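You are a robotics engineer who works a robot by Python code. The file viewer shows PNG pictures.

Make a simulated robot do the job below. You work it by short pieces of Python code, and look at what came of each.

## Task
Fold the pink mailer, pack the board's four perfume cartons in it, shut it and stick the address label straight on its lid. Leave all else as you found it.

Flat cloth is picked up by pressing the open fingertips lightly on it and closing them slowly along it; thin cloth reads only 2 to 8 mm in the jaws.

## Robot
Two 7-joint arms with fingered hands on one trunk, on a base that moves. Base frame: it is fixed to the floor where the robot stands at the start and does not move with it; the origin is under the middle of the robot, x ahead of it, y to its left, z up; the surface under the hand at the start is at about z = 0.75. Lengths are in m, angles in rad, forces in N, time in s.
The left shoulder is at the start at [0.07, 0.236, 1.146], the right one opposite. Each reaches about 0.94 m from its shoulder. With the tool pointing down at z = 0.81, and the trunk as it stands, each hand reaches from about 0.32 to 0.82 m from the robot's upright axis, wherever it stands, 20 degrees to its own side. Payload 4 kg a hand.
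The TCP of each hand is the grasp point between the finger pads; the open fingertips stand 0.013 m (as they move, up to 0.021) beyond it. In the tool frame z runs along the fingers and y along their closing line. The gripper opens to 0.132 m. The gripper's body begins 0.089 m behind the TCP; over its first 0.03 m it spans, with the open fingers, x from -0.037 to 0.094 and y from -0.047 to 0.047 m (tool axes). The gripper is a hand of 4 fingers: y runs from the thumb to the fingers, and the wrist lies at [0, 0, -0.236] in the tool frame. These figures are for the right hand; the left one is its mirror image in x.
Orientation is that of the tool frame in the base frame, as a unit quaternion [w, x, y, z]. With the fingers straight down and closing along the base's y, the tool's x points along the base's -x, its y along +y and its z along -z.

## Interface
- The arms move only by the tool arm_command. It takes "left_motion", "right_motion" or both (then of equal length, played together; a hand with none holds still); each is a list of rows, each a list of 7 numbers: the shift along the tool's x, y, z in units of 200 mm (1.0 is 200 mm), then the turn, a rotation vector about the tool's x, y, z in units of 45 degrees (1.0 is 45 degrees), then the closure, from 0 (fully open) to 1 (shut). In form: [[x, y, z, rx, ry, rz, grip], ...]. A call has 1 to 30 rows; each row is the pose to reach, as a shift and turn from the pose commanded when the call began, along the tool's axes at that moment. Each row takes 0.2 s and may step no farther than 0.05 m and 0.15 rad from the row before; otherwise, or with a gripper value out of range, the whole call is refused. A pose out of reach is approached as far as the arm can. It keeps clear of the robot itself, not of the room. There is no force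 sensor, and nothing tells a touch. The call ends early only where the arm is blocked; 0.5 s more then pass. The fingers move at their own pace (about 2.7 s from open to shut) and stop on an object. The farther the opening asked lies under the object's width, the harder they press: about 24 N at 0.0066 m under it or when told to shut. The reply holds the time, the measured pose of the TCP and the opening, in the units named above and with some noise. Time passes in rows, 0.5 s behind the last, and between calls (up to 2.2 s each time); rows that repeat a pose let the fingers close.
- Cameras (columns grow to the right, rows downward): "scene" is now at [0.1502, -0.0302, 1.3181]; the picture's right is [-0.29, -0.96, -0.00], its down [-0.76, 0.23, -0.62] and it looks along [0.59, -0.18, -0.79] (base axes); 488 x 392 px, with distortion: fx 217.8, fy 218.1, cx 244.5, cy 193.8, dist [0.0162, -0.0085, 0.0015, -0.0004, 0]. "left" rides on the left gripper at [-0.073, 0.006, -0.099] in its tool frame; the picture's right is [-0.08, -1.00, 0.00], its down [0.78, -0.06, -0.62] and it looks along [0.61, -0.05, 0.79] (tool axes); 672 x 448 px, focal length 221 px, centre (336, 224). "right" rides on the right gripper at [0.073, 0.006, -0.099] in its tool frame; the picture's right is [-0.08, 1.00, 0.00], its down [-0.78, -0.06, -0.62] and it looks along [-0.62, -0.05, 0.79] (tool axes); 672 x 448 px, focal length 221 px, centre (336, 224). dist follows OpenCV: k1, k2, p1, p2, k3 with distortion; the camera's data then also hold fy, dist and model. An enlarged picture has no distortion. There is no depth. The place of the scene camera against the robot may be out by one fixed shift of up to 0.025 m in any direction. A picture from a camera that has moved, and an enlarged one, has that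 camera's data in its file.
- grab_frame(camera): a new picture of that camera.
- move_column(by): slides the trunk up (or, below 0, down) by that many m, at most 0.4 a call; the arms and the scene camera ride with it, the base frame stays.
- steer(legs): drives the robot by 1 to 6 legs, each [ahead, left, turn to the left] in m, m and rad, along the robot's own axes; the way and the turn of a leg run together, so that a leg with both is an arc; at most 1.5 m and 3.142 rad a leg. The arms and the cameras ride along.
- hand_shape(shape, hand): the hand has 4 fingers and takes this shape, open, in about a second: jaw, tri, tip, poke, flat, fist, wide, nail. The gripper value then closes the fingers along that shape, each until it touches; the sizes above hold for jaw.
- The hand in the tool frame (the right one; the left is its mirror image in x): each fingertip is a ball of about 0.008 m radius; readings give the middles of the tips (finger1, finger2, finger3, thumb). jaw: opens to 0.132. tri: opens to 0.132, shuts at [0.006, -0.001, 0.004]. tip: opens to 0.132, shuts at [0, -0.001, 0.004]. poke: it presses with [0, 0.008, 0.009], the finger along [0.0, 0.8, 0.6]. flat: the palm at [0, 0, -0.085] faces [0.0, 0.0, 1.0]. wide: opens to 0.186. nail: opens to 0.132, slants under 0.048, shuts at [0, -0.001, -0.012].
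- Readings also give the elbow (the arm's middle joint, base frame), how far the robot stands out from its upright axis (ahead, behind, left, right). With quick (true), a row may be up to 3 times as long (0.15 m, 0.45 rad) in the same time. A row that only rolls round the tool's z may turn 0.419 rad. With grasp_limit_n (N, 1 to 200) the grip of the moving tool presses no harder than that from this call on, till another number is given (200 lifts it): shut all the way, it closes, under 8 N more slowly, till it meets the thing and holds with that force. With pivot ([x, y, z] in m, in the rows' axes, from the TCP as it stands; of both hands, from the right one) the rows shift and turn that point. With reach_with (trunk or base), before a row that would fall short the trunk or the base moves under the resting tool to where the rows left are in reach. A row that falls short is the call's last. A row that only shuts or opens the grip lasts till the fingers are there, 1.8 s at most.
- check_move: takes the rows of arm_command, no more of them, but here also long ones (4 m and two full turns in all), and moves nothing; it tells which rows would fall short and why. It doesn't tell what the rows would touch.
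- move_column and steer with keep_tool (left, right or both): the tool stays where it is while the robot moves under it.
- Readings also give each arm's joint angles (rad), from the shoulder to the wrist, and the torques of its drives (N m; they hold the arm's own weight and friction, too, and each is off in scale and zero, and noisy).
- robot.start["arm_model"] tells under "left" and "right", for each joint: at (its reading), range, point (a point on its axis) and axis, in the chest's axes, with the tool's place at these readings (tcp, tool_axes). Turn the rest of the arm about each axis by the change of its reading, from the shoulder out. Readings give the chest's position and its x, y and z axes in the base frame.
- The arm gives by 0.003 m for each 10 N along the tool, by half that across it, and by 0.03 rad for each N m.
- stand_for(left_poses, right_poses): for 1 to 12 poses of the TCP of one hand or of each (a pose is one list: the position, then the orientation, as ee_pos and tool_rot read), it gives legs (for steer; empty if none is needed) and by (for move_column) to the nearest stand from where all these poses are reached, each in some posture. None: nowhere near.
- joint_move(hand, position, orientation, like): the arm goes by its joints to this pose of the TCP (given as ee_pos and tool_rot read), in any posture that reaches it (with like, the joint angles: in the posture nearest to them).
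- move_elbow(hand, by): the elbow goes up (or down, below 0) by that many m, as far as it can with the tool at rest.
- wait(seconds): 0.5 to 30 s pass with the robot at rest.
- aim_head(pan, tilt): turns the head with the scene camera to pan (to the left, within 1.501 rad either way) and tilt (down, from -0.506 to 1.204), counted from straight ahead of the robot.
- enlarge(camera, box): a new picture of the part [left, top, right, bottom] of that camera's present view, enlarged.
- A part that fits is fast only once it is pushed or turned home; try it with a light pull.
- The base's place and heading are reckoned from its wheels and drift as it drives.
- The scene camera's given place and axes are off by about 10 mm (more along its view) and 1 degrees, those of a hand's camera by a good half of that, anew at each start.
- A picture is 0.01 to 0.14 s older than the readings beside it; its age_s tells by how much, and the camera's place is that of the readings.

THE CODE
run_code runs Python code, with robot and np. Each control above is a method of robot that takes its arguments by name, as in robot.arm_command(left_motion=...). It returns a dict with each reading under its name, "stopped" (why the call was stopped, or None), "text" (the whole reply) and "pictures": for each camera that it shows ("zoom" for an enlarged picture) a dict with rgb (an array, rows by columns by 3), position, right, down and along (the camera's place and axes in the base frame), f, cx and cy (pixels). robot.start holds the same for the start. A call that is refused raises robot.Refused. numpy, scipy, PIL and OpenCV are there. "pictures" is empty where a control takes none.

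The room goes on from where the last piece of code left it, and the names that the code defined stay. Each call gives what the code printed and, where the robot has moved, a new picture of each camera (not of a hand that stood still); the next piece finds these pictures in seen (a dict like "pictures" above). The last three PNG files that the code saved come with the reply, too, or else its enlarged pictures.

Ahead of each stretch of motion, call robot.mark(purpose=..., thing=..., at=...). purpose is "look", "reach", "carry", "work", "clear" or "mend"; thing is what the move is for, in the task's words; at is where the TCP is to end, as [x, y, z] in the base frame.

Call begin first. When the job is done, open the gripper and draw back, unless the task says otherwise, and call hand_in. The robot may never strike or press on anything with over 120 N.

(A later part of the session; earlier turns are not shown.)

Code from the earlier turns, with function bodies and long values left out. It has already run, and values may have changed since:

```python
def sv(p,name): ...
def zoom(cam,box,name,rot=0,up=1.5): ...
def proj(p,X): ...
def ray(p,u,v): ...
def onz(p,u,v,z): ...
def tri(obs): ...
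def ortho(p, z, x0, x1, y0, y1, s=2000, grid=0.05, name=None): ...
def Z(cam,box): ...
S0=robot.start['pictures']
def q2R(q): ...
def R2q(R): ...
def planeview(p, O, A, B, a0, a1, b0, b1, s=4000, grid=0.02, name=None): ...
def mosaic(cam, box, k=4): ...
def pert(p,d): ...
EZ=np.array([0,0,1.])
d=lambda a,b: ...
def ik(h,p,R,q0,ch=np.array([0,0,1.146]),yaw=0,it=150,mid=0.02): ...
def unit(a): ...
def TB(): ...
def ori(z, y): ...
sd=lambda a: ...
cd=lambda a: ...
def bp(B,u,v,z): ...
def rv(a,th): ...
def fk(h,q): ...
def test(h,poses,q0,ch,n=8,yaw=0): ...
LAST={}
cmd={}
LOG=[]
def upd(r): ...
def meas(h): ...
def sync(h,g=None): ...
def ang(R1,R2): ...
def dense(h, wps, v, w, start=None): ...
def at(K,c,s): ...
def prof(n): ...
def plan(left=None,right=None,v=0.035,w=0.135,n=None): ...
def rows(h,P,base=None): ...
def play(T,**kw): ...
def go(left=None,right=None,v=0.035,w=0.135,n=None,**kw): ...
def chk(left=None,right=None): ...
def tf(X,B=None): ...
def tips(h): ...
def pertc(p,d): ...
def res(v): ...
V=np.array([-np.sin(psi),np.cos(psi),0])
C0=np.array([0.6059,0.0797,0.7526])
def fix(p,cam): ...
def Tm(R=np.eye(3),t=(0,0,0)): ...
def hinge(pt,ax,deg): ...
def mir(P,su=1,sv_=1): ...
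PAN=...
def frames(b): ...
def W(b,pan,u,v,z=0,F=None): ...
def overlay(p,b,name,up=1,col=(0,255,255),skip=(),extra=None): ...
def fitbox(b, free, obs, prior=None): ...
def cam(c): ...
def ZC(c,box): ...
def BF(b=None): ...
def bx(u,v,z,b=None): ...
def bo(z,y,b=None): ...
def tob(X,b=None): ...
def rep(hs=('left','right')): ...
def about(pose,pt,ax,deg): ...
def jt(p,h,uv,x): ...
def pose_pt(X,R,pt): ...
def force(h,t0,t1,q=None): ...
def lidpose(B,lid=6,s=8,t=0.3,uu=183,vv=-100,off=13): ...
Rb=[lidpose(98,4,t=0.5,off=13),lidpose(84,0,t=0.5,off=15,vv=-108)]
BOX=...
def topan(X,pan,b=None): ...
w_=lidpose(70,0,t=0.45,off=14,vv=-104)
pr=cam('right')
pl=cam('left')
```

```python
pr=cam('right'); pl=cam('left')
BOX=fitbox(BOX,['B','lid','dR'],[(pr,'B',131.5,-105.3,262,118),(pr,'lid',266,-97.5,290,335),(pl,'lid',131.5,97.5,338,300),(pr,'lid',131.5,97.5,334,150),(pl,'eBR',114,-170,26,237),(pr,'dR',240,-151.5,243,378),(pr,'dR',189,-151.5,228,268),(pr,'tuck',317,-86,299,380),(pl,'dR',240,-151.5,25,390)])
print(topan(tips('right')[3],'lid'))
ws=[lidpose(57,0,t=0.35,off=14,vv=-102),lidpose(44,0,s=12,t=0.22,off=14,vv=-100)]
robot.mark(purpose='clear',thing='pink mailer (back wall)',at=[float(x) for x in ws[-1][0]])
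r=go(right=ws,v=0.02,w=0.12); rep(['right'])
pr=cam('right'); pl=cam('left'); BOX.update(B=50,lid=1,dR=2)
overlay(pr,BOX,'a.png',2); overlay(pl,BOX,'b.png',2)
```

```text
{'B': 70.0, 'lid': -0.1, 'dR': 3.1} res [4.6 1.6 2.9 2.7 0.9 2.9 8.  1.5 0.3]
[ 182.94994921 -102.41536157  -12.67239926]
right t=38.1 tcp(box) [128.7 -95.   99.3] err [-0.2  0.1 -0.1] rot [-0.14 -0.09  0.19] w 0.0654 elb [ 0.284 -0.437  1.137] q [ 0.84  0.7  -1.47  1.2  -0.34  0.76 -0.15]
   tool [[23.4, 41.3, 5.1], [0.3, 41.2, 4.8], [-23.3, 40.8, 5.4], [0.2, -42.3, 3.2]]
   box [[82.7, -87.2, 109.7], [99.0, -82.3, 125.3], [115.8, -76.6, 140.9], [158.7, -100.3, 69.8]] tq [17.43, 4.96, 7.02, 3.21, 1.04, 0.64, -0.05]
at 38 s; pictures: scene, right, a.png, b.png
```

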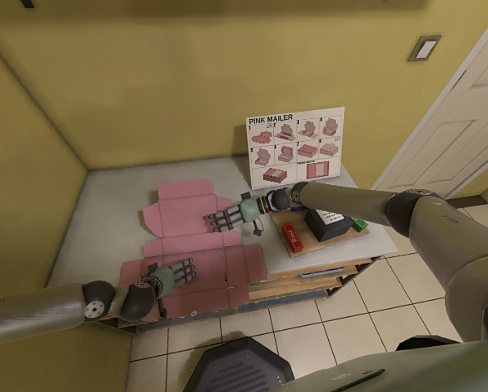

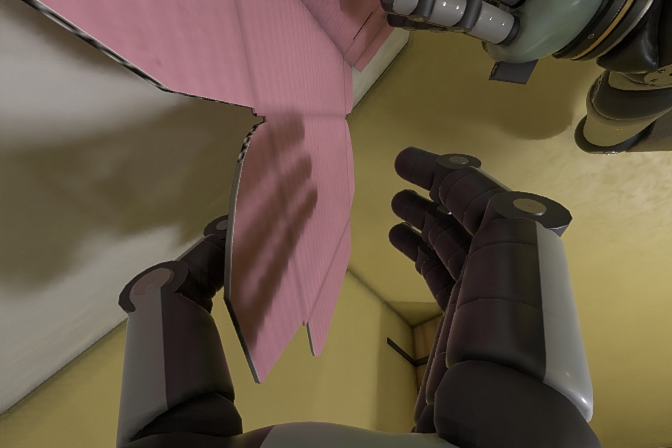

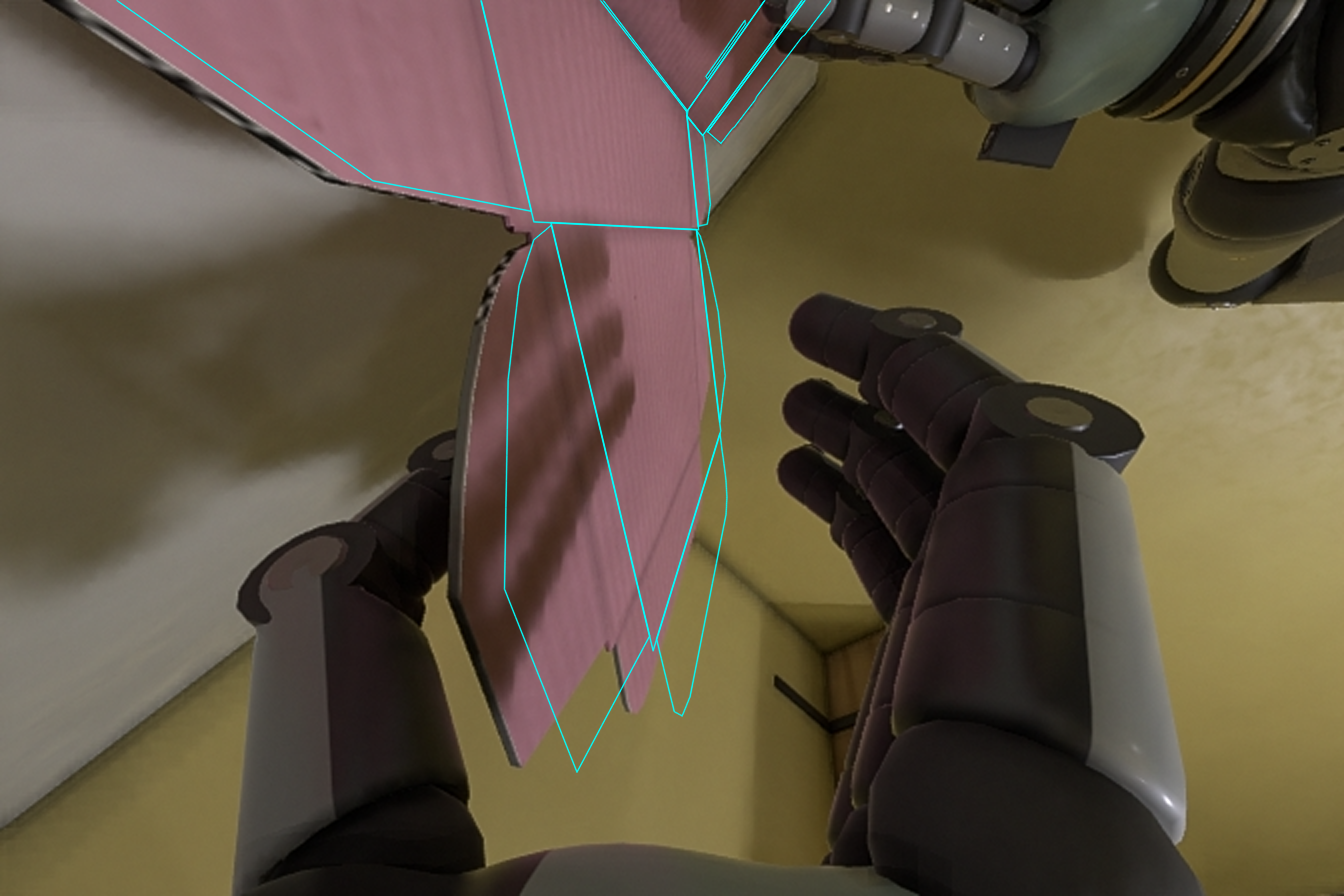

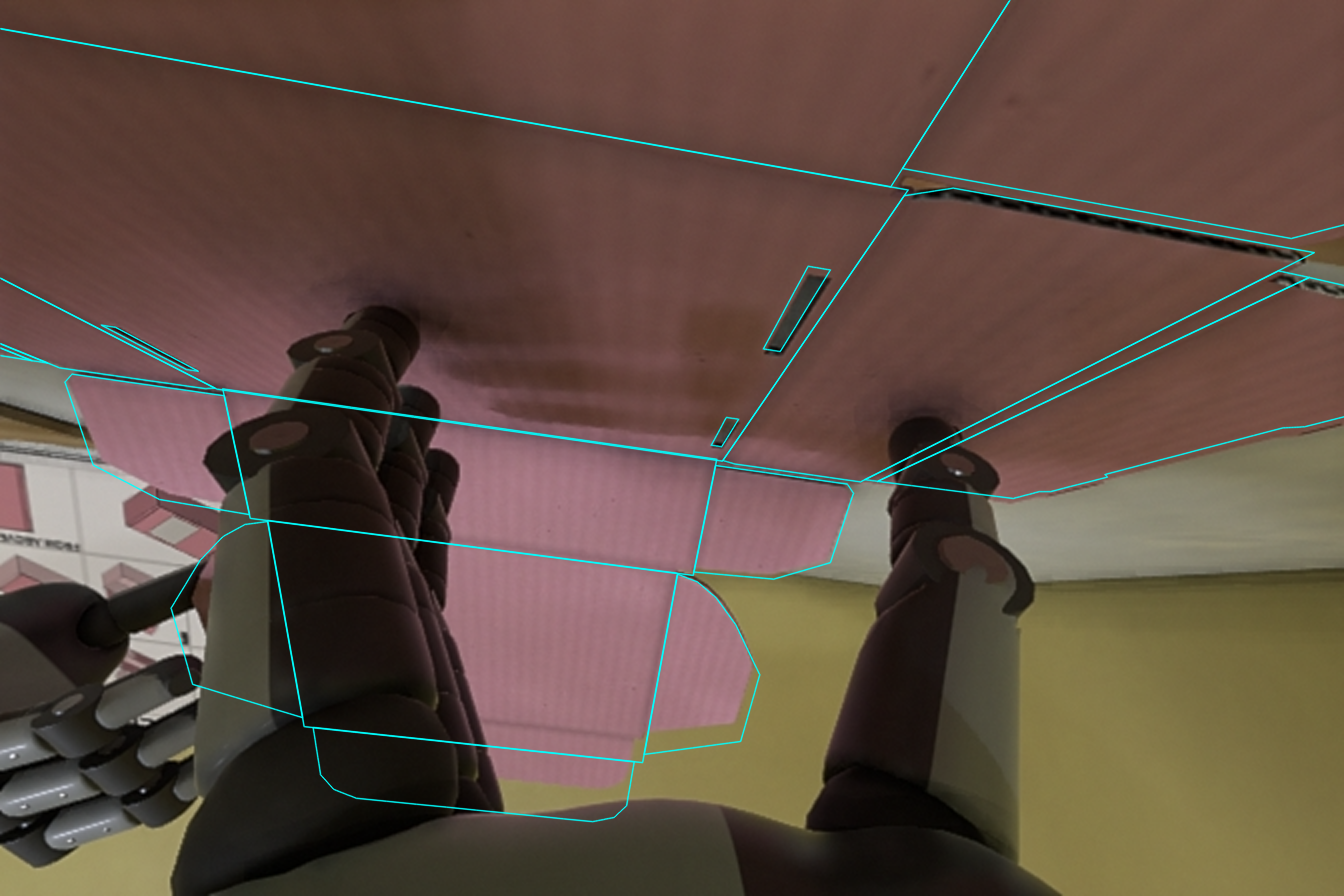

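```python
pr=cam('right'); pl=cam('left')
BOX=fitbox(BOX,['B','lid','dR'],[(pr,'B',131.5,-105.3,255,113),(pr,'lid',266,-97.5,304,325),(pl,'lid',131.5,97.5,337,285),(pl,'lid',266,97.5,320,369),(pr,'lid',131.5,97.5,346,116),(pr,'dR',240,-151.5,260,383),(pr,'dR',189,-151.5,231,298),(pr,'tuck',317,-86,317,356),(pl,'dL',240,151.5,367,361)])
print(topan(tips('right')[3],'lid'))
A_=[];b_=[]
recs=[robot.start]+LOG
def gterm(h,l):
    p,R,P,A=fk(h,l[h+'_joint angles']); out=[]
    for j in(4,5):
        out.append((A[j]@np.cross(p-0.13*R[:,2]-P[j],[0,0,9.81]), A[j]@np.cross(P[5]-P[j],[0,0,9.81])))
    return np.array(out),p,R,P,A
for l in recs:
    g,p,R,P,A=gterm('right',l); X=p+R@np.array(l['right_fingertips'][3]); n=R[:,1]
    lev=[A[j]@np.cross(X-P[j],n) for j in(4,5,6)]
    print(l['time'],np.round(g[:,0],2),np.round(g[0,1],2),l['right_joint torques'][4:],'lever',np.round(lev,3),l['right_grip_width'])
```

```text
{'B': 45.9, 'lid': 0.2, 'dR': 2.7} res [2.4 2.5 2.1 2.1 2.1 2.6 5.3 1.8 2.3]
[ 182.27757682 -100.33943555  -16.05346076]
0.0 [ 0.   -0.01] 0.0 [-0.03, -0.02, -0.07] lever [0.204 0.141 0.001] 0.1318
9.1 [ 0.   -0.01] 0.0 [-0.03, 0.01, -0.06] lever [0.202 0.142 0.001] 0.1318
10.4 [ 0. -0.] 0.0 [0.04, -0.05, -0.04] lever [0.202 0.142 0.001] 0.1318
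12.1 [ 0. -0.] 0.0 [-0.01, -0.04, -0.03] lever [0.202 0.142 0.001] 0.1318
13.8 [ 0.01 -0.  ] 0.0 [-0.04, -0.05, -0.04] lever [0.204 0.141 0.001] 0.1318
20.7 [0.64 0.86] 0.33 [0.58, 0.81, -0.04] lever [ 0.113  0.214 -0.   ] 0.0692
22.6 [0.64 0.88] 0.32 [0.72, 0.73, -0.01] lever [0.111 0.216 0.001] 0.0662
24.9 [0.64 0.88] 0.32 [1.16, 1.4, -0.01] lever [0.11  0.215 0.   ] 0.0674
28.6 [1.03 0.73] 0.49 [1.17, 1.16, -0.05] lever [-0.138  0.208 -0.   ] 0.0654
30.7 [1.15 0.67] 0.51 [0.89, 0.86, 0.01] lever [-0.225  0.159 -0.   ] 0.0655
32.6 [1.17 0.71] 0.5 [0.9, 0.74, -0.07] lever [-0.312  0.043  0.   ] 0.0658
35.0 [1.12 0.64] 0.49 [1.2, 0.68, -0.04] lever [-0.2    0.181  0.001] 0.0658
36.3 [1.03 0.69] 0.47 [1.2, 0.7, -0.06] lever [-0.139  0.21  -0.001] 0.066
38.1 [0.87 0.8 ] 0.44 [1.04, 0.64, -0.05] lever [-0.039  0.237  0.   ] 0.0654
at 38 s; pictures: none, as the robot has not moved
```

```python
print([(l['time'],l['stands out'][2],l['left_elbow']) for l in LOG[-8:]], LAST['chest position'],LAST['robot x, y, heading'])
ps_=fix(S0['scene'],'scene'); 
zs_=ZC('scene',[40,120,160,320]); sv(zs_,'a.png')
def worst(wr,ch,h='left'):
    S=np.array(ch)+np.array([0.066,0.237 if h=='left' else -0.235,0]); d=np.linalg.norm(wr-S); a,b=0.349,0.345
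    x=(d*d+a*a-b*b)/(2*d); r=np.sqrt(max(a*a-x*x,0)); e=(wr-S)/d; c=S+e*x
    return round(d,3),round(float(c@V+r*np.sqrt(1-(e@V)**2)),3)
for sh in(0,0.1,0.15):
  for hz in(1.325,1.39):
    ch=np.array([0.004,0,hz])-sh*V
    print(sh,hz,'now',worst(meas('left')[0]-0.236*meas('left')[1][:,2],ch),'flap',worst(bx(0,215,248),ch),'Lflap0',worst(bx(-240,150,120),ch),'fromleft',worst(bx(0,200,200),ch),'Rtop',worst(bx(0,-107,350),ch,'right')[0],'Rpack',worst(bx(30,-40,350),ch,'right')[0],'Rlid',worst(bx(170,-320,150),ch,'right')[0])
```

```text
[(22.6, 0.492, [0.3193, 0.4188, 1.1664]), (24.9, 0.452, [0.3502, 0.379, 1.1757]), (28.6, 0.446, [0.3506, 0.3739, 1.1738]), (30.7, 0.504, [0.3139, 0.432, 1.1686]), (32.6, 0.522, [0.3021, 0.4476, 1.1707]), (35.0, 0.523, [0.3018, 0.4482, 1.1715]), (36.3, 0.523, [0.3039, 0.4451, 1.1689]), (38.1, 0.523, [0.301, 0.4438, 1.1701])] [0.0012, -0.0013, 1.3251] [-0.0035, -0.0018, -0.0]
0 1.325 now (np.float64(0.449), 0.478) flap (np.float64(0.517), 0.506) Lflap0 (np.float64(0.479), 0.497) fromleft (np.float64(0.547), 0.481) Rtop 0.457 Rpack 0.513 Rlid 0.658
0 1.39 now (np.float64(0.502), 0.453) flap (np.float64(0.56), 0.479) Lflap0 (np.float64(0.541), 0.463) fromleft (np.float64(0.593), 0.448) Rtop 0.492 Rpack 0.545 Rlid 0.702
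0.1 1.325 now (np.float64(0.448), 0.43) flap (np.float64(0.539), 0.435) Lflap0 (np.float64(0.49), 0.436) fromleft (np.float64(0.565), 0.413) Rtop 0.511 Rpack 0.574 Rlid 0.665
0.1 1.39 now (np.float64(0.501), 0.405) flap (np.float64(0.58), 0.409) Lflap0 (np.float64(0.55), 0.403) fromleft (np.float64(0.61), 0.38) Rtop 0.542 Rpack 0.602 Rlid 0.708
0.15 1.325 now (np.float64(0.455), 0.397) flap (np.float64(0.556), 0.393) Lflap0 (np.float64(0.503), 0.399) fromleft (np.float64(0.58), 0.373) Rtop 0.543 Rpack 0.608 Rlid 0.674
0.15 1.39 now (np.float64(0.508), 0.373) flap (np.float64(0.597), 0.367) Lflap0 (np.float64(0.562), 0.367) fromleft (np.float64(0.624), 0.338) Rtop 0.573 Rpack 0.634 Rlid 0.717
at 38 s; pictures: a.png
```

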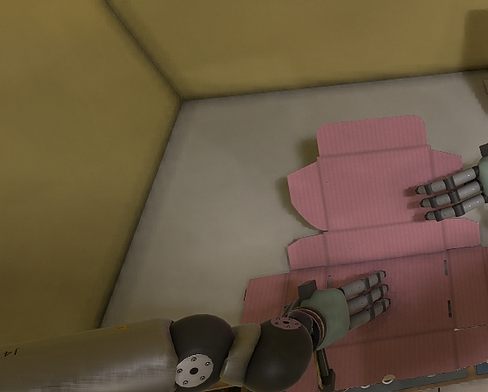

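```python
robot.mark(purpose='reach',thing='pink mailer (room for the left elbow)',at=[float(x) for x in cmd['left'][0]])
d=-0.10*V
r=upd(robot.steer(legs=[[float(d[0]),float(d[1]),0.]],keep_tool='both')); LOG.append({k:v for k,v in r.items() if k!='pictures'})
print(r['stopped'],LAST['robot x, y, heading'],LAST['stands out'],LAST['chest position'],LAST['chest axes']); rep()
pr=cam('right'); pl=cam('left')
overlay(pr,BOX,'a.png',2); overlay(pl,BOX,'b.png',2); overlay(ZC('scene',[70,160,270,330]),BOX,'c.png',2)
```

```text
None [-0.0111, -0.0966, 0.006] [0.626, 0.288, 0.585, 0.454] [-0.0089, -0.0994, 1.3259] [[1.0, 0.0014, -0.0011], [-0.0014, 1.0, 0.0001], [0.0011, -0.0001, 1.0]]
left t=40.9 tcp(box) [ 0.7 80.9 19.9] err [-0.8  0.6  9.5] rot [0.46 0.15 0.26] w 0.1321 elb [0.251 0.402 1.211] q [ 1.11  0.96 -2.12  1.96 -0.05 -0.79  0.31]
   tool [[-23.0, 72.8, 5.9], [0.4, 73.6, 5.5], [22.8, 74.2, 5.2], [-0.2, -74.7, 4.0]]
   box [[-12.6, 6.4, 8.2], [6.8, 7.3, 21.3], [25.4, 8.4, 33.8], [0.0, 155.1, 10.6]] tq [9.65, 4.12, 3.85, 1.09, -0.48, 0.43, 0.41]
right t=40.9 tcp(box) [128.2 -93.4  99.6] err [-0.7  1.8  0.2] rot [-0.17 -0.15  0.27] w 0.0654 elb [ 0.3   -0.477  1.119] q [ 0.85  0.52 -1.48  1.16 -0.3   0.63 -0.1 ]
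   tool [[23.4, 41.3, 5.1], [0.3, 41.2, 4.8], [-23.3, 40.8, 5.4], [0.2, -42.3, 3.2]]
   box [[82.2, -85.6, 109.9], [98.4, -80.7, 125.6], [115.2, -74.9, 141.2], [158.2, -98.7, 70.1]] tq [18.75, 1.72, 6.78, 3.49, 1.01, 0.75, -0.03]
at 41 s; pictures: scene, a.png, b.png, c.png
```

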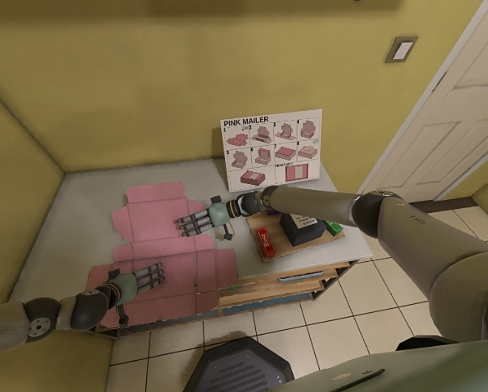

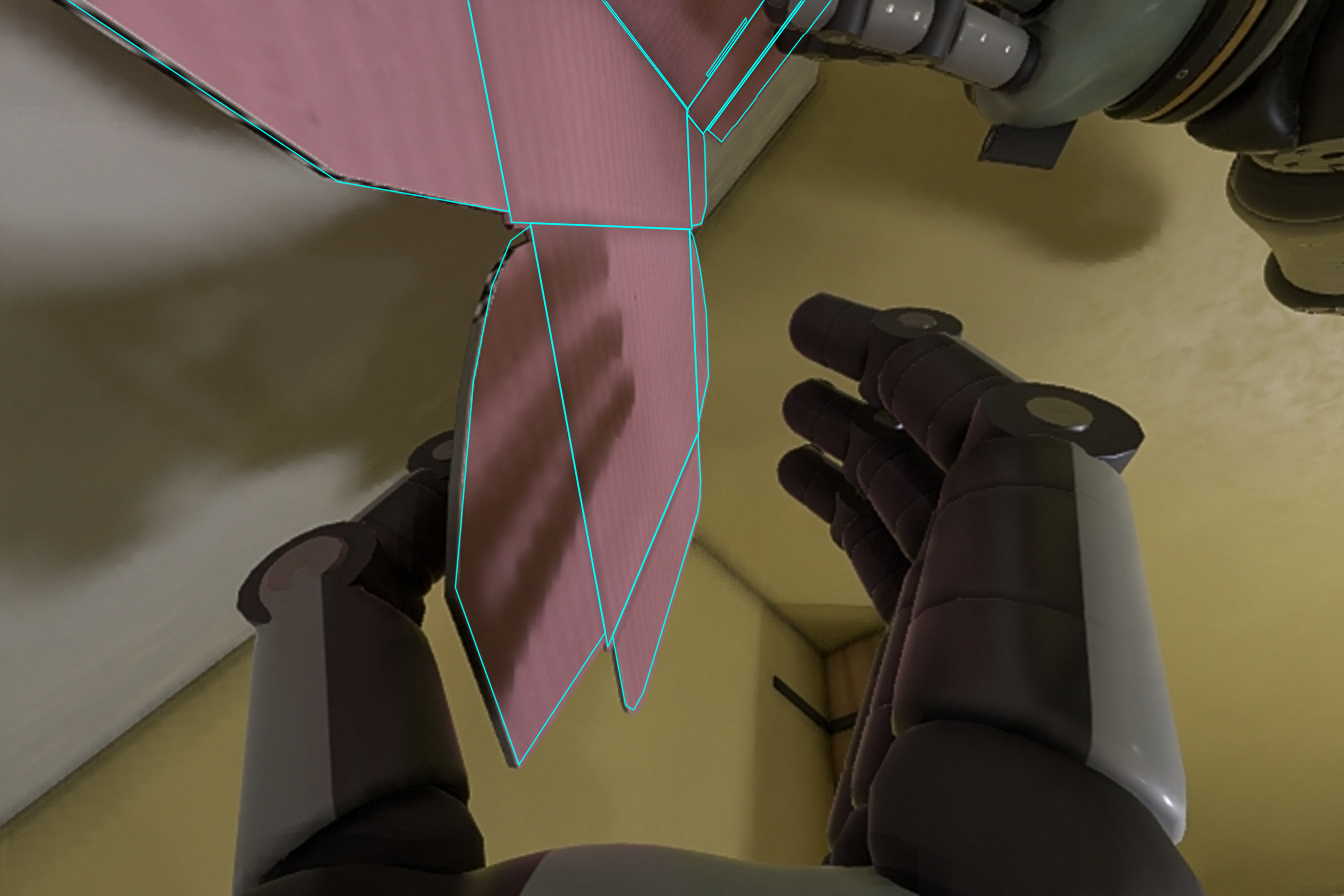

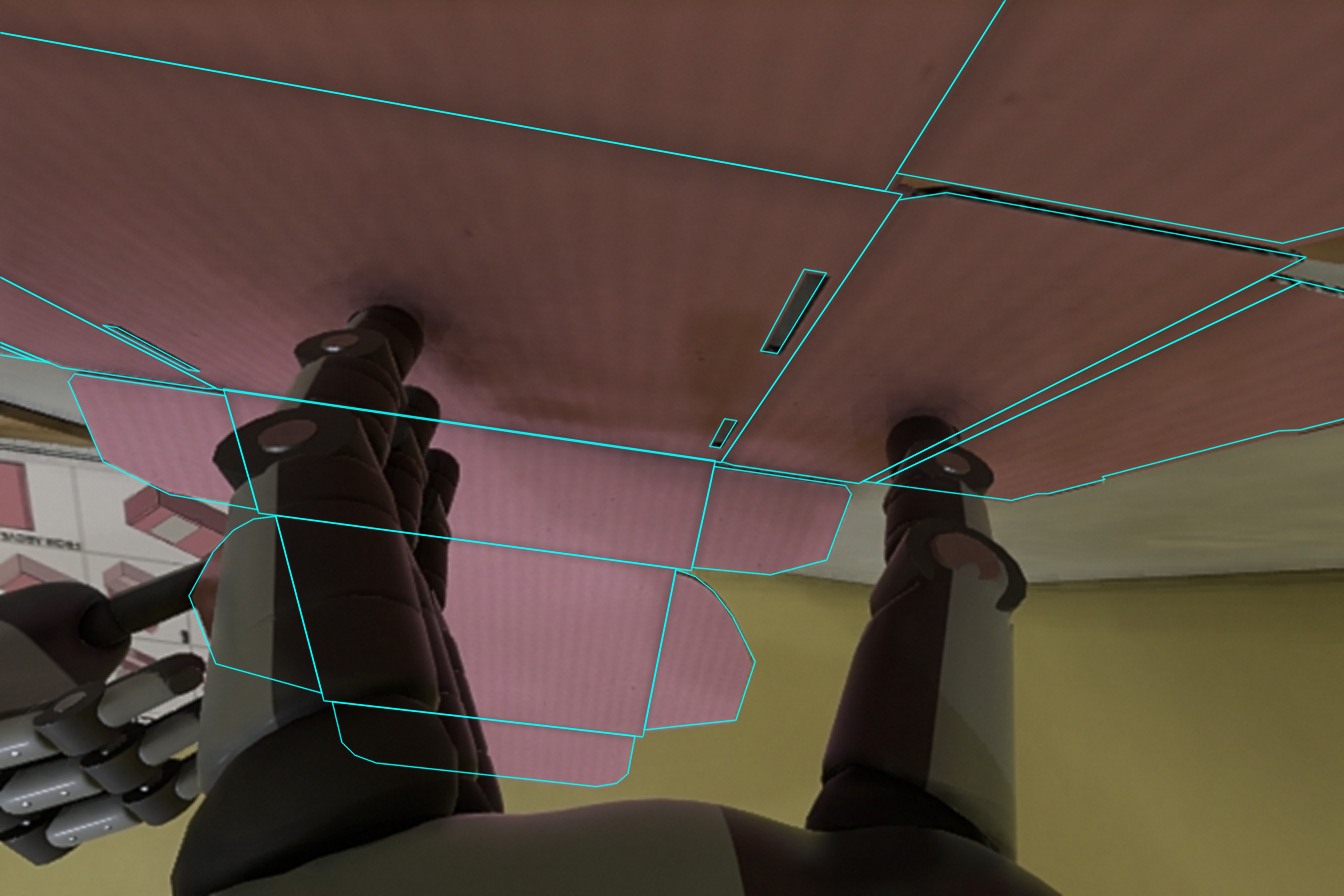

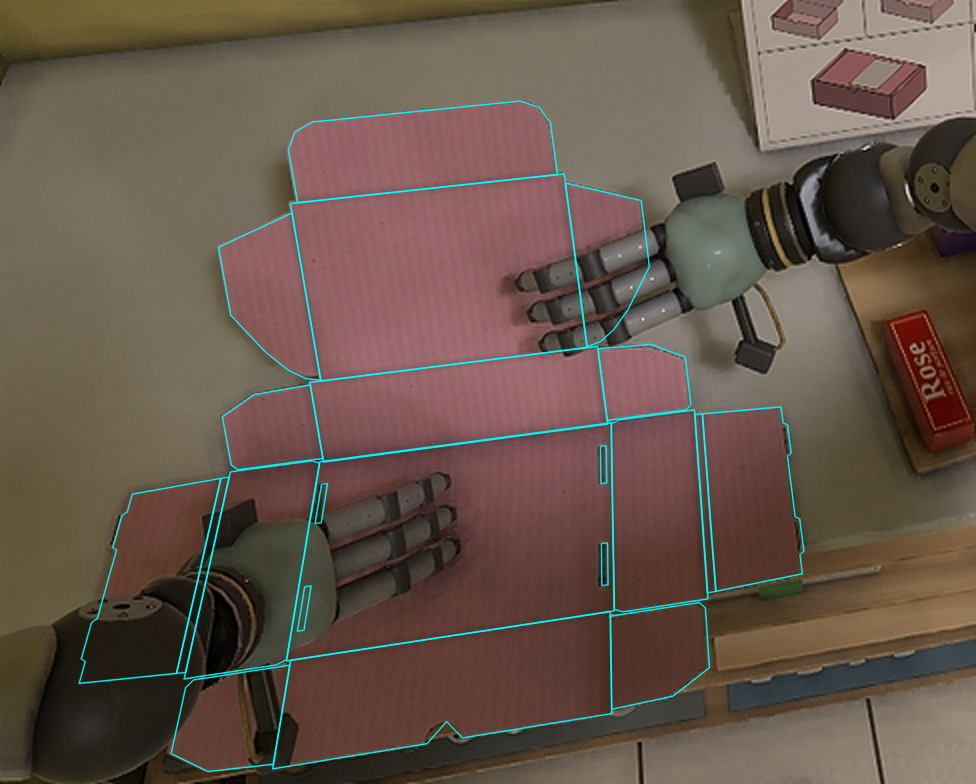

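```python
GK=[0,0.5,1.0]
FJ=np.array([[[30,-88],[57.5,-49],[69.7,-16.6],[74,5]],[[30,-88],[56,-46.5],[52,-12],[41,5]],[[30,-88],[42,-41],[25,-9],[8,5]]],float)
TJ=np.array([[[-30,-88],[-56.7,-47],[-72.8,-14],[-76,4.3]],[[-30,-88],[-62,-46.5],[-52,-14],[-43,4]],[[-30,-88],[-43,-40],[-22,-12],[-10,4]]],float)
def joints(J,g): return np.array([[np.polyval(np.polyfit(GK,J[:,i,k],2),g) for k in range(2)] for i in range(4)])
def thumb(g): return np.array([0,-0.076+0.066*g,0.004])
def fing(h,g,i=1): return np.array([(1 if h=='right' else -1)*0.023*(1-i),0.074-0.066*g,0.005])
def spheres(h,g):
    m=1 if h=='right' else -1; S=[]
    for nm,x,J,rr in[('f1',23*m,FJ,(11,10.5,9,8)),('f2',0,FJ,(11,10.5,9,8)),('f3',-23*m,FJ,(11,10.5,9,8)),('th',0,TJ,(13,12,10,9))]:
        P=joints(J,g)
        for i in range(3):
            for t in np.linspace(0,1,[7,5,4][i],endpoint=False):
                q=P[i]*(1-t)+P[i+1]*t; S.append((nm+'pmd'[i],x,q[0],q[1],rr[i]*(1-t)+rr[i+1]*t))
        S.append((nm+'T',x,P[3,0],P[3,1],rr[3]))
    for x in(-20,0,20):
        for y in(-26,0,26):
            for z in(-105,-125): S.append(('palm',x,y,z,20))
    for z in(-100,-125): S.append(('fin',-44*m,0,z,11))
    for z in(-150,-170): S.append(('cuff',0,0,z,38))
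    S+=[('wrist',0,0,-236,55),('cam',80*m,6,-107,19),('cam',55*m,6,-112,9)]
    return [s[0] for s in S],np.array([s[1:4] for s in S],float)/1000,np.array([s[4] for s in S],float)
def polydist(Q,P):
    P=np.array(P,float); A=P;B=np.roll(P,-1,0); d=B-A
    t=np.clip(((Q[:,None,:2]-A)*d).sum(-1)/(d*d).sum(-1),0,1); e=np.linalg.norm(Q[:,None,:2]-(A+t[...,None]*d),axis=-1).min(1)
    c=((A[:,1]>Q[:,None,1])!=(B[:,1]>Q[:,None,1]))&(Q[:,None,0]<d[:,0]*(Q[:,None,1]-A[:,1])/np.where(d[:,1]==0,1e-9,d[:,1])+A[:,0])
    e[c.sum(1)%2==1]=0
    return np.hypot(e,Q[:,2]+0.8)-0.8
OBST={}
def clear(h,pose,b=None,lim=6,other=None,tag=''):
    b=b or BOX; nm,X,rr=spheres(h,pose[2]); Xw=pose[0]+X@pose[1].T; Xt=(Xw-C0)@TB()*1000; F=frames(b); out=[]
    def add(n,d):
        grp={}
        for i in np.where(d<lim)[0]:
            k=nm[i][:2] if nm[i][:2] in('f1','f2','f3','th') else nm[i]
            if k not in grp or d[i]<grp[k][1]: grp[k]=(nm[i],d[i])
        for k,(a,c) in grp.items(): out.append('%s-%s:%.0f'%(a,n,c))
    for n,(_,_,_,P) in PAN.items():
        if n.startswith('slot'): continue
        Q=(np.c_[Xt,np.ones(len(Xt))]@np.linalg.inv(F[n]).T)[:,:3]; add(n,polydist(Q,P)-rr)
    add('table',np.hypot(np.maximum(-201.5-Xt[:,0],0),np.maximum(Xt[:,2]+2.2,0))-rr)
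    for n,(c,R_,hs) in OBST.items():
        q=np.abs((Xw-c)@R_)*1000-hs; add(n,np.linalg.norm(np.maximum(q,0),axis=1)-rr)
    if other is not None:
        n2,X2,r2=spheres('left' if h=='right' else 'right',other[2]); X2=other[0]+X2@other[1].T
        add('OTHER',(np.linalg.norm(Xw[:,None]-X2[None],axis=-1)*1000-r2[None]).min(1)-rr-6)
    print(tag,np.round(tob(pose[0],b)).astype(int).tolist(),' '.join(out))
def mk(X,R,pt,g): return (pose_pt(X,R,pt),R,g)
def push_lid(B,lid,y,z,g=0.25,uu=181,vv=-108,off=10.6):
    b=dict(BOX,B=B,lid=lid); return mk(W(b,'lid',uu,vv,-off),bo(z,y),thumb(g),g),b
Ld=bo([0,0,-1],[0,-1,0]); Lh=(bx(-8,217,4),Ld,0.88)
seq=[push_lid(46,0,[-.68,0,.73],[0,.95,-.3],off=14),push_lid(70,2,[-.68,0,.73],[0,.95,-.3]),push_lid(90,4,[-.7,0,.7],[0,.95,-.3]),push_lid(110,6,[-.72,0,.69],[0,.93,-.36]),push_lid(130,6,[-.78,0,.62],[0,.89,-.45]),push_lid(150,6,[-.87,0,.5],[0,.83,-.55]),push_lid(165,6,[-.93,0,.37],[0,.79,-.61]),push_lid(176,5,[-.95,0,.3],[0,.77,-.64])]
for p_,b in seq: clear('right',p_,b,tag='R%d'%b['B']); clear('left',Lh,b,tag='   L')
chk(right=[s[0] for s in seq]); chk(left=[Lh])
```

```text
R46 [115, -99, 112] thm-dR:-3
   L [-8, 217, 4] f1d-sL:6 f2d-sL:6 f3d-sL:6 f1T-iL:-9 f2T-iL:-9 f3T-iL:-9 thT-iL:-9 f1T-table:-7 f2T-table:-7 f3T-table:-7 thT-table:-7
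R70 [73, -99, 143] thT-lid:4 thm-dR:-2
   L [-8, 217, 4] f1d-sL:6 f2d-sL:6 f3d-sL:6 f1T-iL:-9 f2T-iL:-9 f3T-iL:-9 thT-iL:-9 f1T-table:-7 f2T-table:-7 f3T-table:-7 thT-table:-7
R90 [32, -99, 152] thT-lid:4 thT-dR:0
   L [-8, 217, 4] f1d-sL:6 f2d-sL:6 f3d-sL:6 f1T-iL:-9 f2T-iL:-9 f3T-iL:-9 thT-iL:-9 f1T-table:-7 f2T-table:-7 f3T-table:-7 thT-table:-7
R110 [-10, -97, 145] thT-lid:4 f3m-tuck:4 thT-dR:0
   L [-8, 217, 4] f1d-sL:6 f2d-sL:6 f3d-sL:6 f1T-iL:-9 f2T-iL:-9 f3T-iL:-9 thT-iL:-9 f1T-table:-7 f2T-table:-7 f3T-table:-7 thT-table:-7
R130 [-49, -96, 121] thT-lid:4 f2d-tuck:-2 f3T-tuck:-1 thT-dR:0
   L [-8, 217, 4] f1d-sL:6 f2d-sL:6 f3d-sL:6 f1T-iL:-9 f2T-iL:-9 f3T-iL:-9 thT-iL:-9 f1T-table:-7 f2T-table:-7 f3T-table:-7 thT-table:-7
R150 [-80, -97, 83] thT-lid:4 f1d-tuck:2 f2T-tuck:-4 thT-dR:0
   L [-8, 217, 4] f1d-sL:6 f2d-sL:6 f3d-sL:6 f1T-iL:-9 f2T-iL:-9 f3T-iL:-9 thT-iL:-9 f1T-table:-7 f2T-table:-7 f3T-table:-7 thT-table:-7
R165 [-95, -100, 49] thT-lid:4 f1T-tuck:-2 thT-dR:0
   L [-8, 217, 4] f1d-sL:6 f2d-sL:6 f3d-sL:6 f1T-iL:-9 f2T-iL:-9 f3T-iL:-9 thT-iL:-9 f1T-table:-7 f2T-table:-7 f3T-table:-7 thT-table:-7
R176 [-101, -102, 26] thT-base:3 thT-lid:4 thT-dR:0 thT-oR:3 thT-table:5
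   L [-8, 217, 4] f1d-sL:6 f2d-sL:6 f3d-sL:6 f1T-iL:-9 f2T-iL:-9 f3T-iL:-9 thT-iL:-9 f1T-table:-7 f2T-table:-7 f3T-table:-7 thT-table:-7
every row is in reach
right fingertips at the last pose, as now bent (base frame): [[0.286, -0.044, 0.764], [0.293, -0.031, 0.781], [0.3, -0.017, 0.799], [0.371, -0.055, 0.768]]
every row is in reach
left fingertips at the last pose, as now bent (base frame): [[0.432, 0.19, 0.759], [0.455, 0.186, 0.76], [0.478, 0.183, 0.758], [0.474, 0.334, 0.762]]
at 41 s; pictures: scene
```

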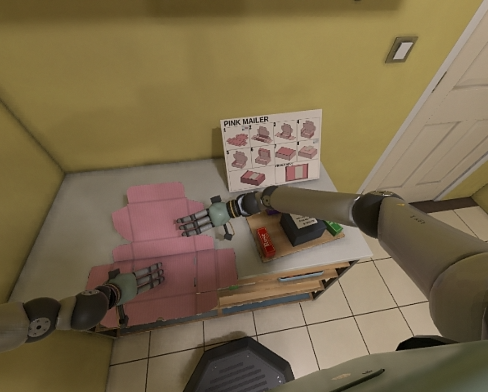

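```python
seq=[push_lid(46,0,[-.68,0,.73],[0,.95,-.3],off=15,vv=-122),push_lid(70,2,[-.68,0,.73],[0,.95,-.3],vv=-123),push_lid(90,4,[-.7,0,.7],[-.03,.95,-.29],vv=-124),push_lid(110,6,[-.72,0,.69],[-.1,.93,-.32],vv=-124),push_lid(130,6,[-.78,0,.62],[-.18,.89,-.4],vv=-124),push_lid(150,6,[-.87,0,.5],[-.22,.83,-.5],vv=-124),push_lid(165,6,[-.93,0,.37],[-.2,.79,-.58],vv=-124),push_lid(176,5,[-.95,0,.3],[-.18,.77,-.62],vv=-124)]
for p_,b in seq: clear('right',p_,b,tag='R%d'%b['B'],lim=10)
Lc=cmd['left']
l1=(Lc[0]+0.026*EZ+0.01*V,about(Lc,Lc[0],V,8)[1],0.1); l2=(bx(-8,217,28),Ld,0.88)
robot.mark(purpose='reach',thing='pink mailer (hold it by the left flap)',at=[float(x) for x in Lh[0]])
r=go(left=[l1,l2],right=[seq[0][0]],v=0.03); rep()
pl=cam('left'); overlay(pl,BOX,'a.png',2)
```

```text
R46 [115, -113, 111] thm-dR:2
R70 [73, -114, 143] thm-dR:1
R90 [32, -117, 152] thT-dR:1
R110 [-9, -119, 146] f3T-tuck:7 thT-dR:1
R130 [-47, -122, 124] f3T-tuck:8 thT-dR:1
R150 [-78, -124, 89] thT-dR:1
R165 [-94, -126, 56] thT-dR:1
R176 [-99, -126, 32] thT-dR:1 thT-oR:3 thT-table:5
left t=44.6 tcp(box) [ -8.7 216.7  34.8] err [-0.7 -0.3  6.8] rot [0.34 0.13 0.53] w 0.0169 elb [0.28  0.4   1.262] q [ 1.36  0.94 -2.    1.61 -0.98 -0.15  0.53]
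   tool [[-22.9, 15.3, 4.8], [0.0, 16.7, 5.3], [22.8, 16.7, 5.2], [-0.4, -17.4, 3.0]]
   box [[-31.5, 201.2, 30.0], [-8.6, 200.0, 29.4], [14.2, 200.2, 29.4], [-9.3, 234.1, 31.9]] tq [18.47, 3.43, 9.37, 1.13, 0.0, 0.0, 0.31]
right t=44.6 tcp(box) [ 116.5 -112.6  111.8] err [1.1 0.3 0.4] rot [-0.03 -0.52  0.14] w 0.0961 elb [ 0.283 -0.51   1.121] q [ 0.83  0.62 -1.45  1.31 -0.3   0.56 -0.08]
   tool [[22.6, 57.1, 5.2], [0.4, 56.2, 5.4], [-23.9, 56.9, 5.1], [0.3, -58.9, 3.3]]
   box [[60.2, -100.3, 133.6], [76.6, -95.6, 147.9], [93.3, -90.5, 164.8], [157.8, -122.2, 70.8]] tq [17.01, 3.13, 7.22, 3.85, 1.11, 0.78, -0.04]
at 45 s; pictures: scene, right, left, a.png
```

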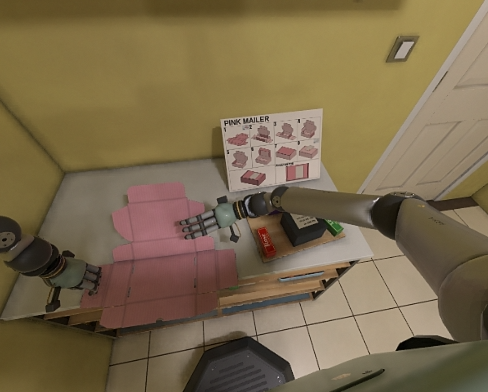

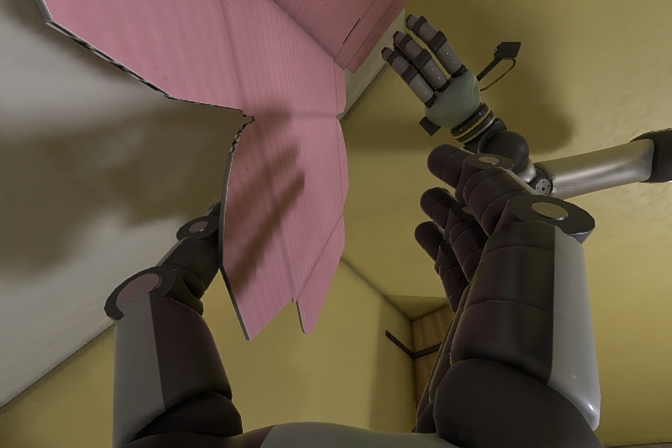

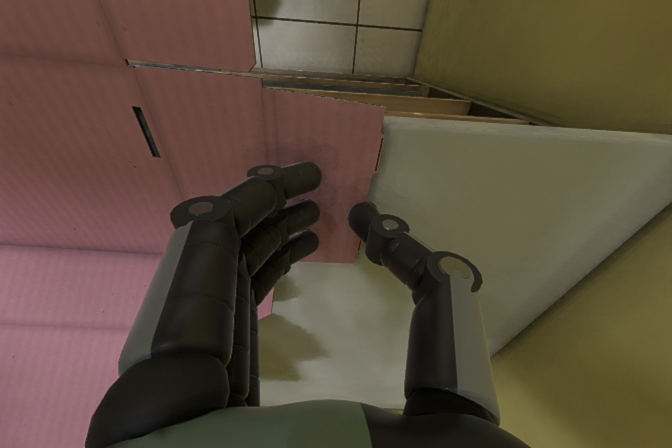

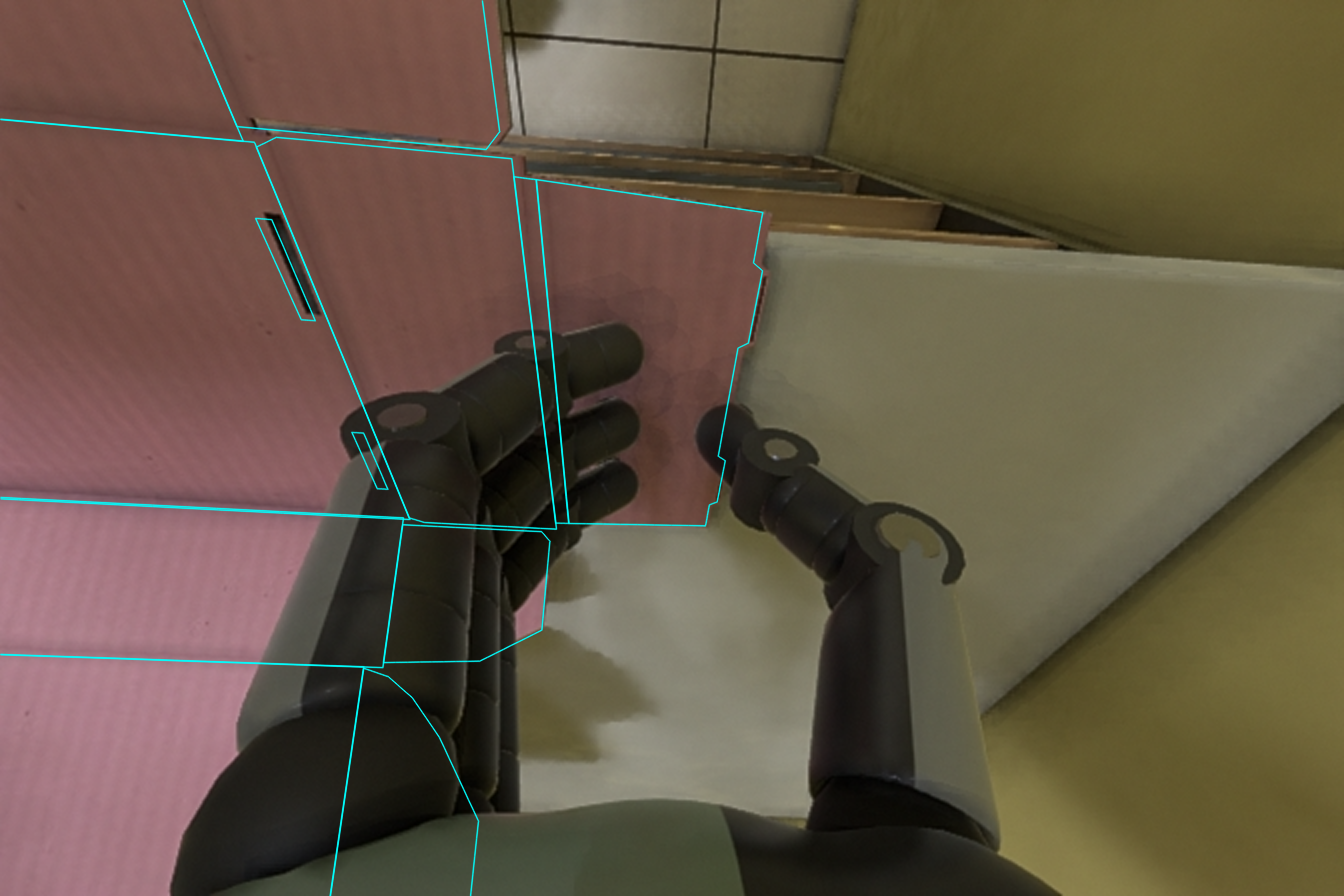

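```python
print('g.88 thumb PIP,DIP',jt(pl,'left',(455,268),-0.012),jt(pl,'left',(389,224),-0.010),'f1',jt(pl,'left',(201,208),-0.0335),jt(pl,'left',(265,171),-0.032))
pr=cam('right'); print('g.25 thumb',jt(pr,'right',(139,287),0.012),jt(pr,'right',(198,226),0.010),'f1',jt(pr,'right',(548,209),0.0335),jt(pr,'right',(489,160),0.032))
BOX=fitbox(BOX,['u','v','yaw','B'],[(pl,'base',-51,99.7,133,106),(pl,'base',-22,104,160,157),(pl,'oL',-70.5,172.2,262,78),(pl,'iL',-63.3,239.2,385,106),(pl,'eFL',-72,105.3,126,60),(pr,'eBR',127.6,-145,168,97),(pr,'eBR',114,-170,47,23),(pr,'dR',240,-151.5,250,339),(pr,'lid',131.5,97.5,339,116)])
sync('left')
```

```text
g.88 thumb PIP,DIP [-12. -48. -42.] [-10.  -27.6 -13. ] f1 [-33.5  44.  -41.4] [-32.   32.3  -8.2]
g.25 thumb [ 12.  -64.3 -50.1] [ 10.  -62.8 -13.8] f1 [ 33.5  61.1 -49.3] [ 32.   65.6 -13.6]
{'u': -158.6, 'v': -54.0, 'yaw': -1.7, 'B': 45.2} res [3.8 2.2 3.4 2.  5.3 7.6 9.  2.9 3.9]
at 45 s; pictures: none, as the robot has not moved
```

```python
GK=[0,0.25,0.5,0.88]
FJ=np.array([[[30,-88],[57.5,-49],[69.7,-16.6],[74,5]],[[30,-88],[60,-49],[64,-14.5],[57.5,5]],[[30,-88],[56,-46.5],[53,-12],[41,5]],[[30,-88],[44,-41.4],[32,-8.5],[16,5]]],float)
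TJ=np.array([[[-30,-88],[-56.7,-47],[-72.8,-14],[-76,4.3]],[[-30,-88],[-63,-49],[-62.8,-14],[-59.5,4]],[[-30,-88],[-62,-46.5],[-52,-14],[-43,4]],[[-30,-88],[-48,-42],[-27.6,-13],[-18,4]]],float)
BOX.update(u=-157.5,v=-53,yaw=-1.2)
Ld=bo([0,0,-1],[0,-1,0]); Lh=(bx(-8,213,6),Ld,0.88)
seq=[push_lid(70,2,[-.68,0,.73],[0,.95,-.3],vv=-123),push_lid(90,4,[-.7,0,.7],[-.03,.95,-.29],vv=-124),push_lid(110,6,[-.72,0,.69],[-.1,.93,-.32],vv=-124),push_lid(130,6,[-.78,0,.62],[-.18,.89,-.4],vv=-124)]
for p_,b in seq[-2:]: clear('left',Lh,b,tag='L',lim=3)
robot.mark(purpose='work',thing='pink mailer (hold it down)',at=[float(x) for x in Lh[0]])
r=go(left=[Lh],v=0.01); rep(['left'])
robot.mark(purpose='work',thing='pink mailer (crease the back wall flat)',at=[float(x) for x in seq[-1][0][0]])
r=go(right=[s[0] for s in seq],v=0.024); rep()
BOX.update(B=130,lid=6)
overlay(cam('left'),BOX,'a.png',2); overlay(ZC('scene',[60,190,270,350]),BOX,'b.png',2)
```

```text
L [-8, 213, 6] f1T-iL:-7 f2T-iL:-7 f3T-iL:-7 thT-iL:-7 f1T-table:-5 f2T-table:-5 f3T-table:-5 thT-table:-5
L [-8, 213, 6] f1T-iL:-7 f2T-iL:-7 f3T-iL:-7 thT-iL:-7 f1T-table:-5 f2T-table:-5 f3T-table:-5 thT-table:-5
left t=45.9 tcp(box) [ -7.6 212.4  14. ] err [ 0.3 -0.6  8. ] rot [ 0.34  0.02 -0.42] w 0.0178 elb [0.286 0.391 1.257] q [ 1.33  0.9  -2.03  1.55 -0.92 -0.14  0.5 ]
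   tool [[-23.0, 14.9, 5.1], [0.8, 15.7, 5.0], [23.4, 16.0, 5.5], [-0.4, -17.4, 3.0]]
   box [[-30.7, 197.7, 8.8], [-7.0, 196.8, 8.9], [15.6, 196.3, 8.4], [-7.9, 229.9, 11.1]] tq [13.7, 1.77, 6.1, 0.36, 1.04, -0.15, 0.21]
left t=48.1 tcp(box) [ -5.6 212.8  14.7] err [ 2.4 -0.2  8.7] rot [ 0.    0.   -0.53] w 0.0154 elb [0.286 0.391 1.257] q [ 1.33  0.9  -2.03  1.55 -0.92 -0.14  0.49]
   tool [[-23.4, 15.8, 5.4], [-0.4, 15.9, 5.2], [23.2, 15.7, 5.3], [-0.2, -18.2, 3.7]]
   box [[-29.1, 197.2, 9.3], [-6.1, 196.9, 9.5], [17.5, 196.9, 9.4], [-5.6, 231.0, 11.0]] tq [12.99, 2.16, 5.55, 1.07, 0.71, 0.2, 0.25]
right t=48.1 tcp(box) [ -47.2 -122.7  124.5] err [ 0.  -1.   0.1] rot [-0.08 -0.62  0.35] w 0.0987 elb [ 0.248 -0.564  1.144] q [ 0.8   0.81 -1.55  1.79 -0.37  0.31 -0.26]
   tool [[22.6, 57.1, 5.2], [0.4, 56.2, 5.4], [-23.9, 56.9, 5.1], [0.8, -58.1, 4.3]]
   box [[-107.1, -122.5, 139.0], [-94.2, -112.8, 154.2], [-81.3, -102.4, 172.0], [-1.1, -124.7, 88.9]] tq [11.9, 4.74, 5.05, 4.76, 0.38, 0.78, 0.09]
at 48 s; pictures: scene, right, left, a.png, b.png
```

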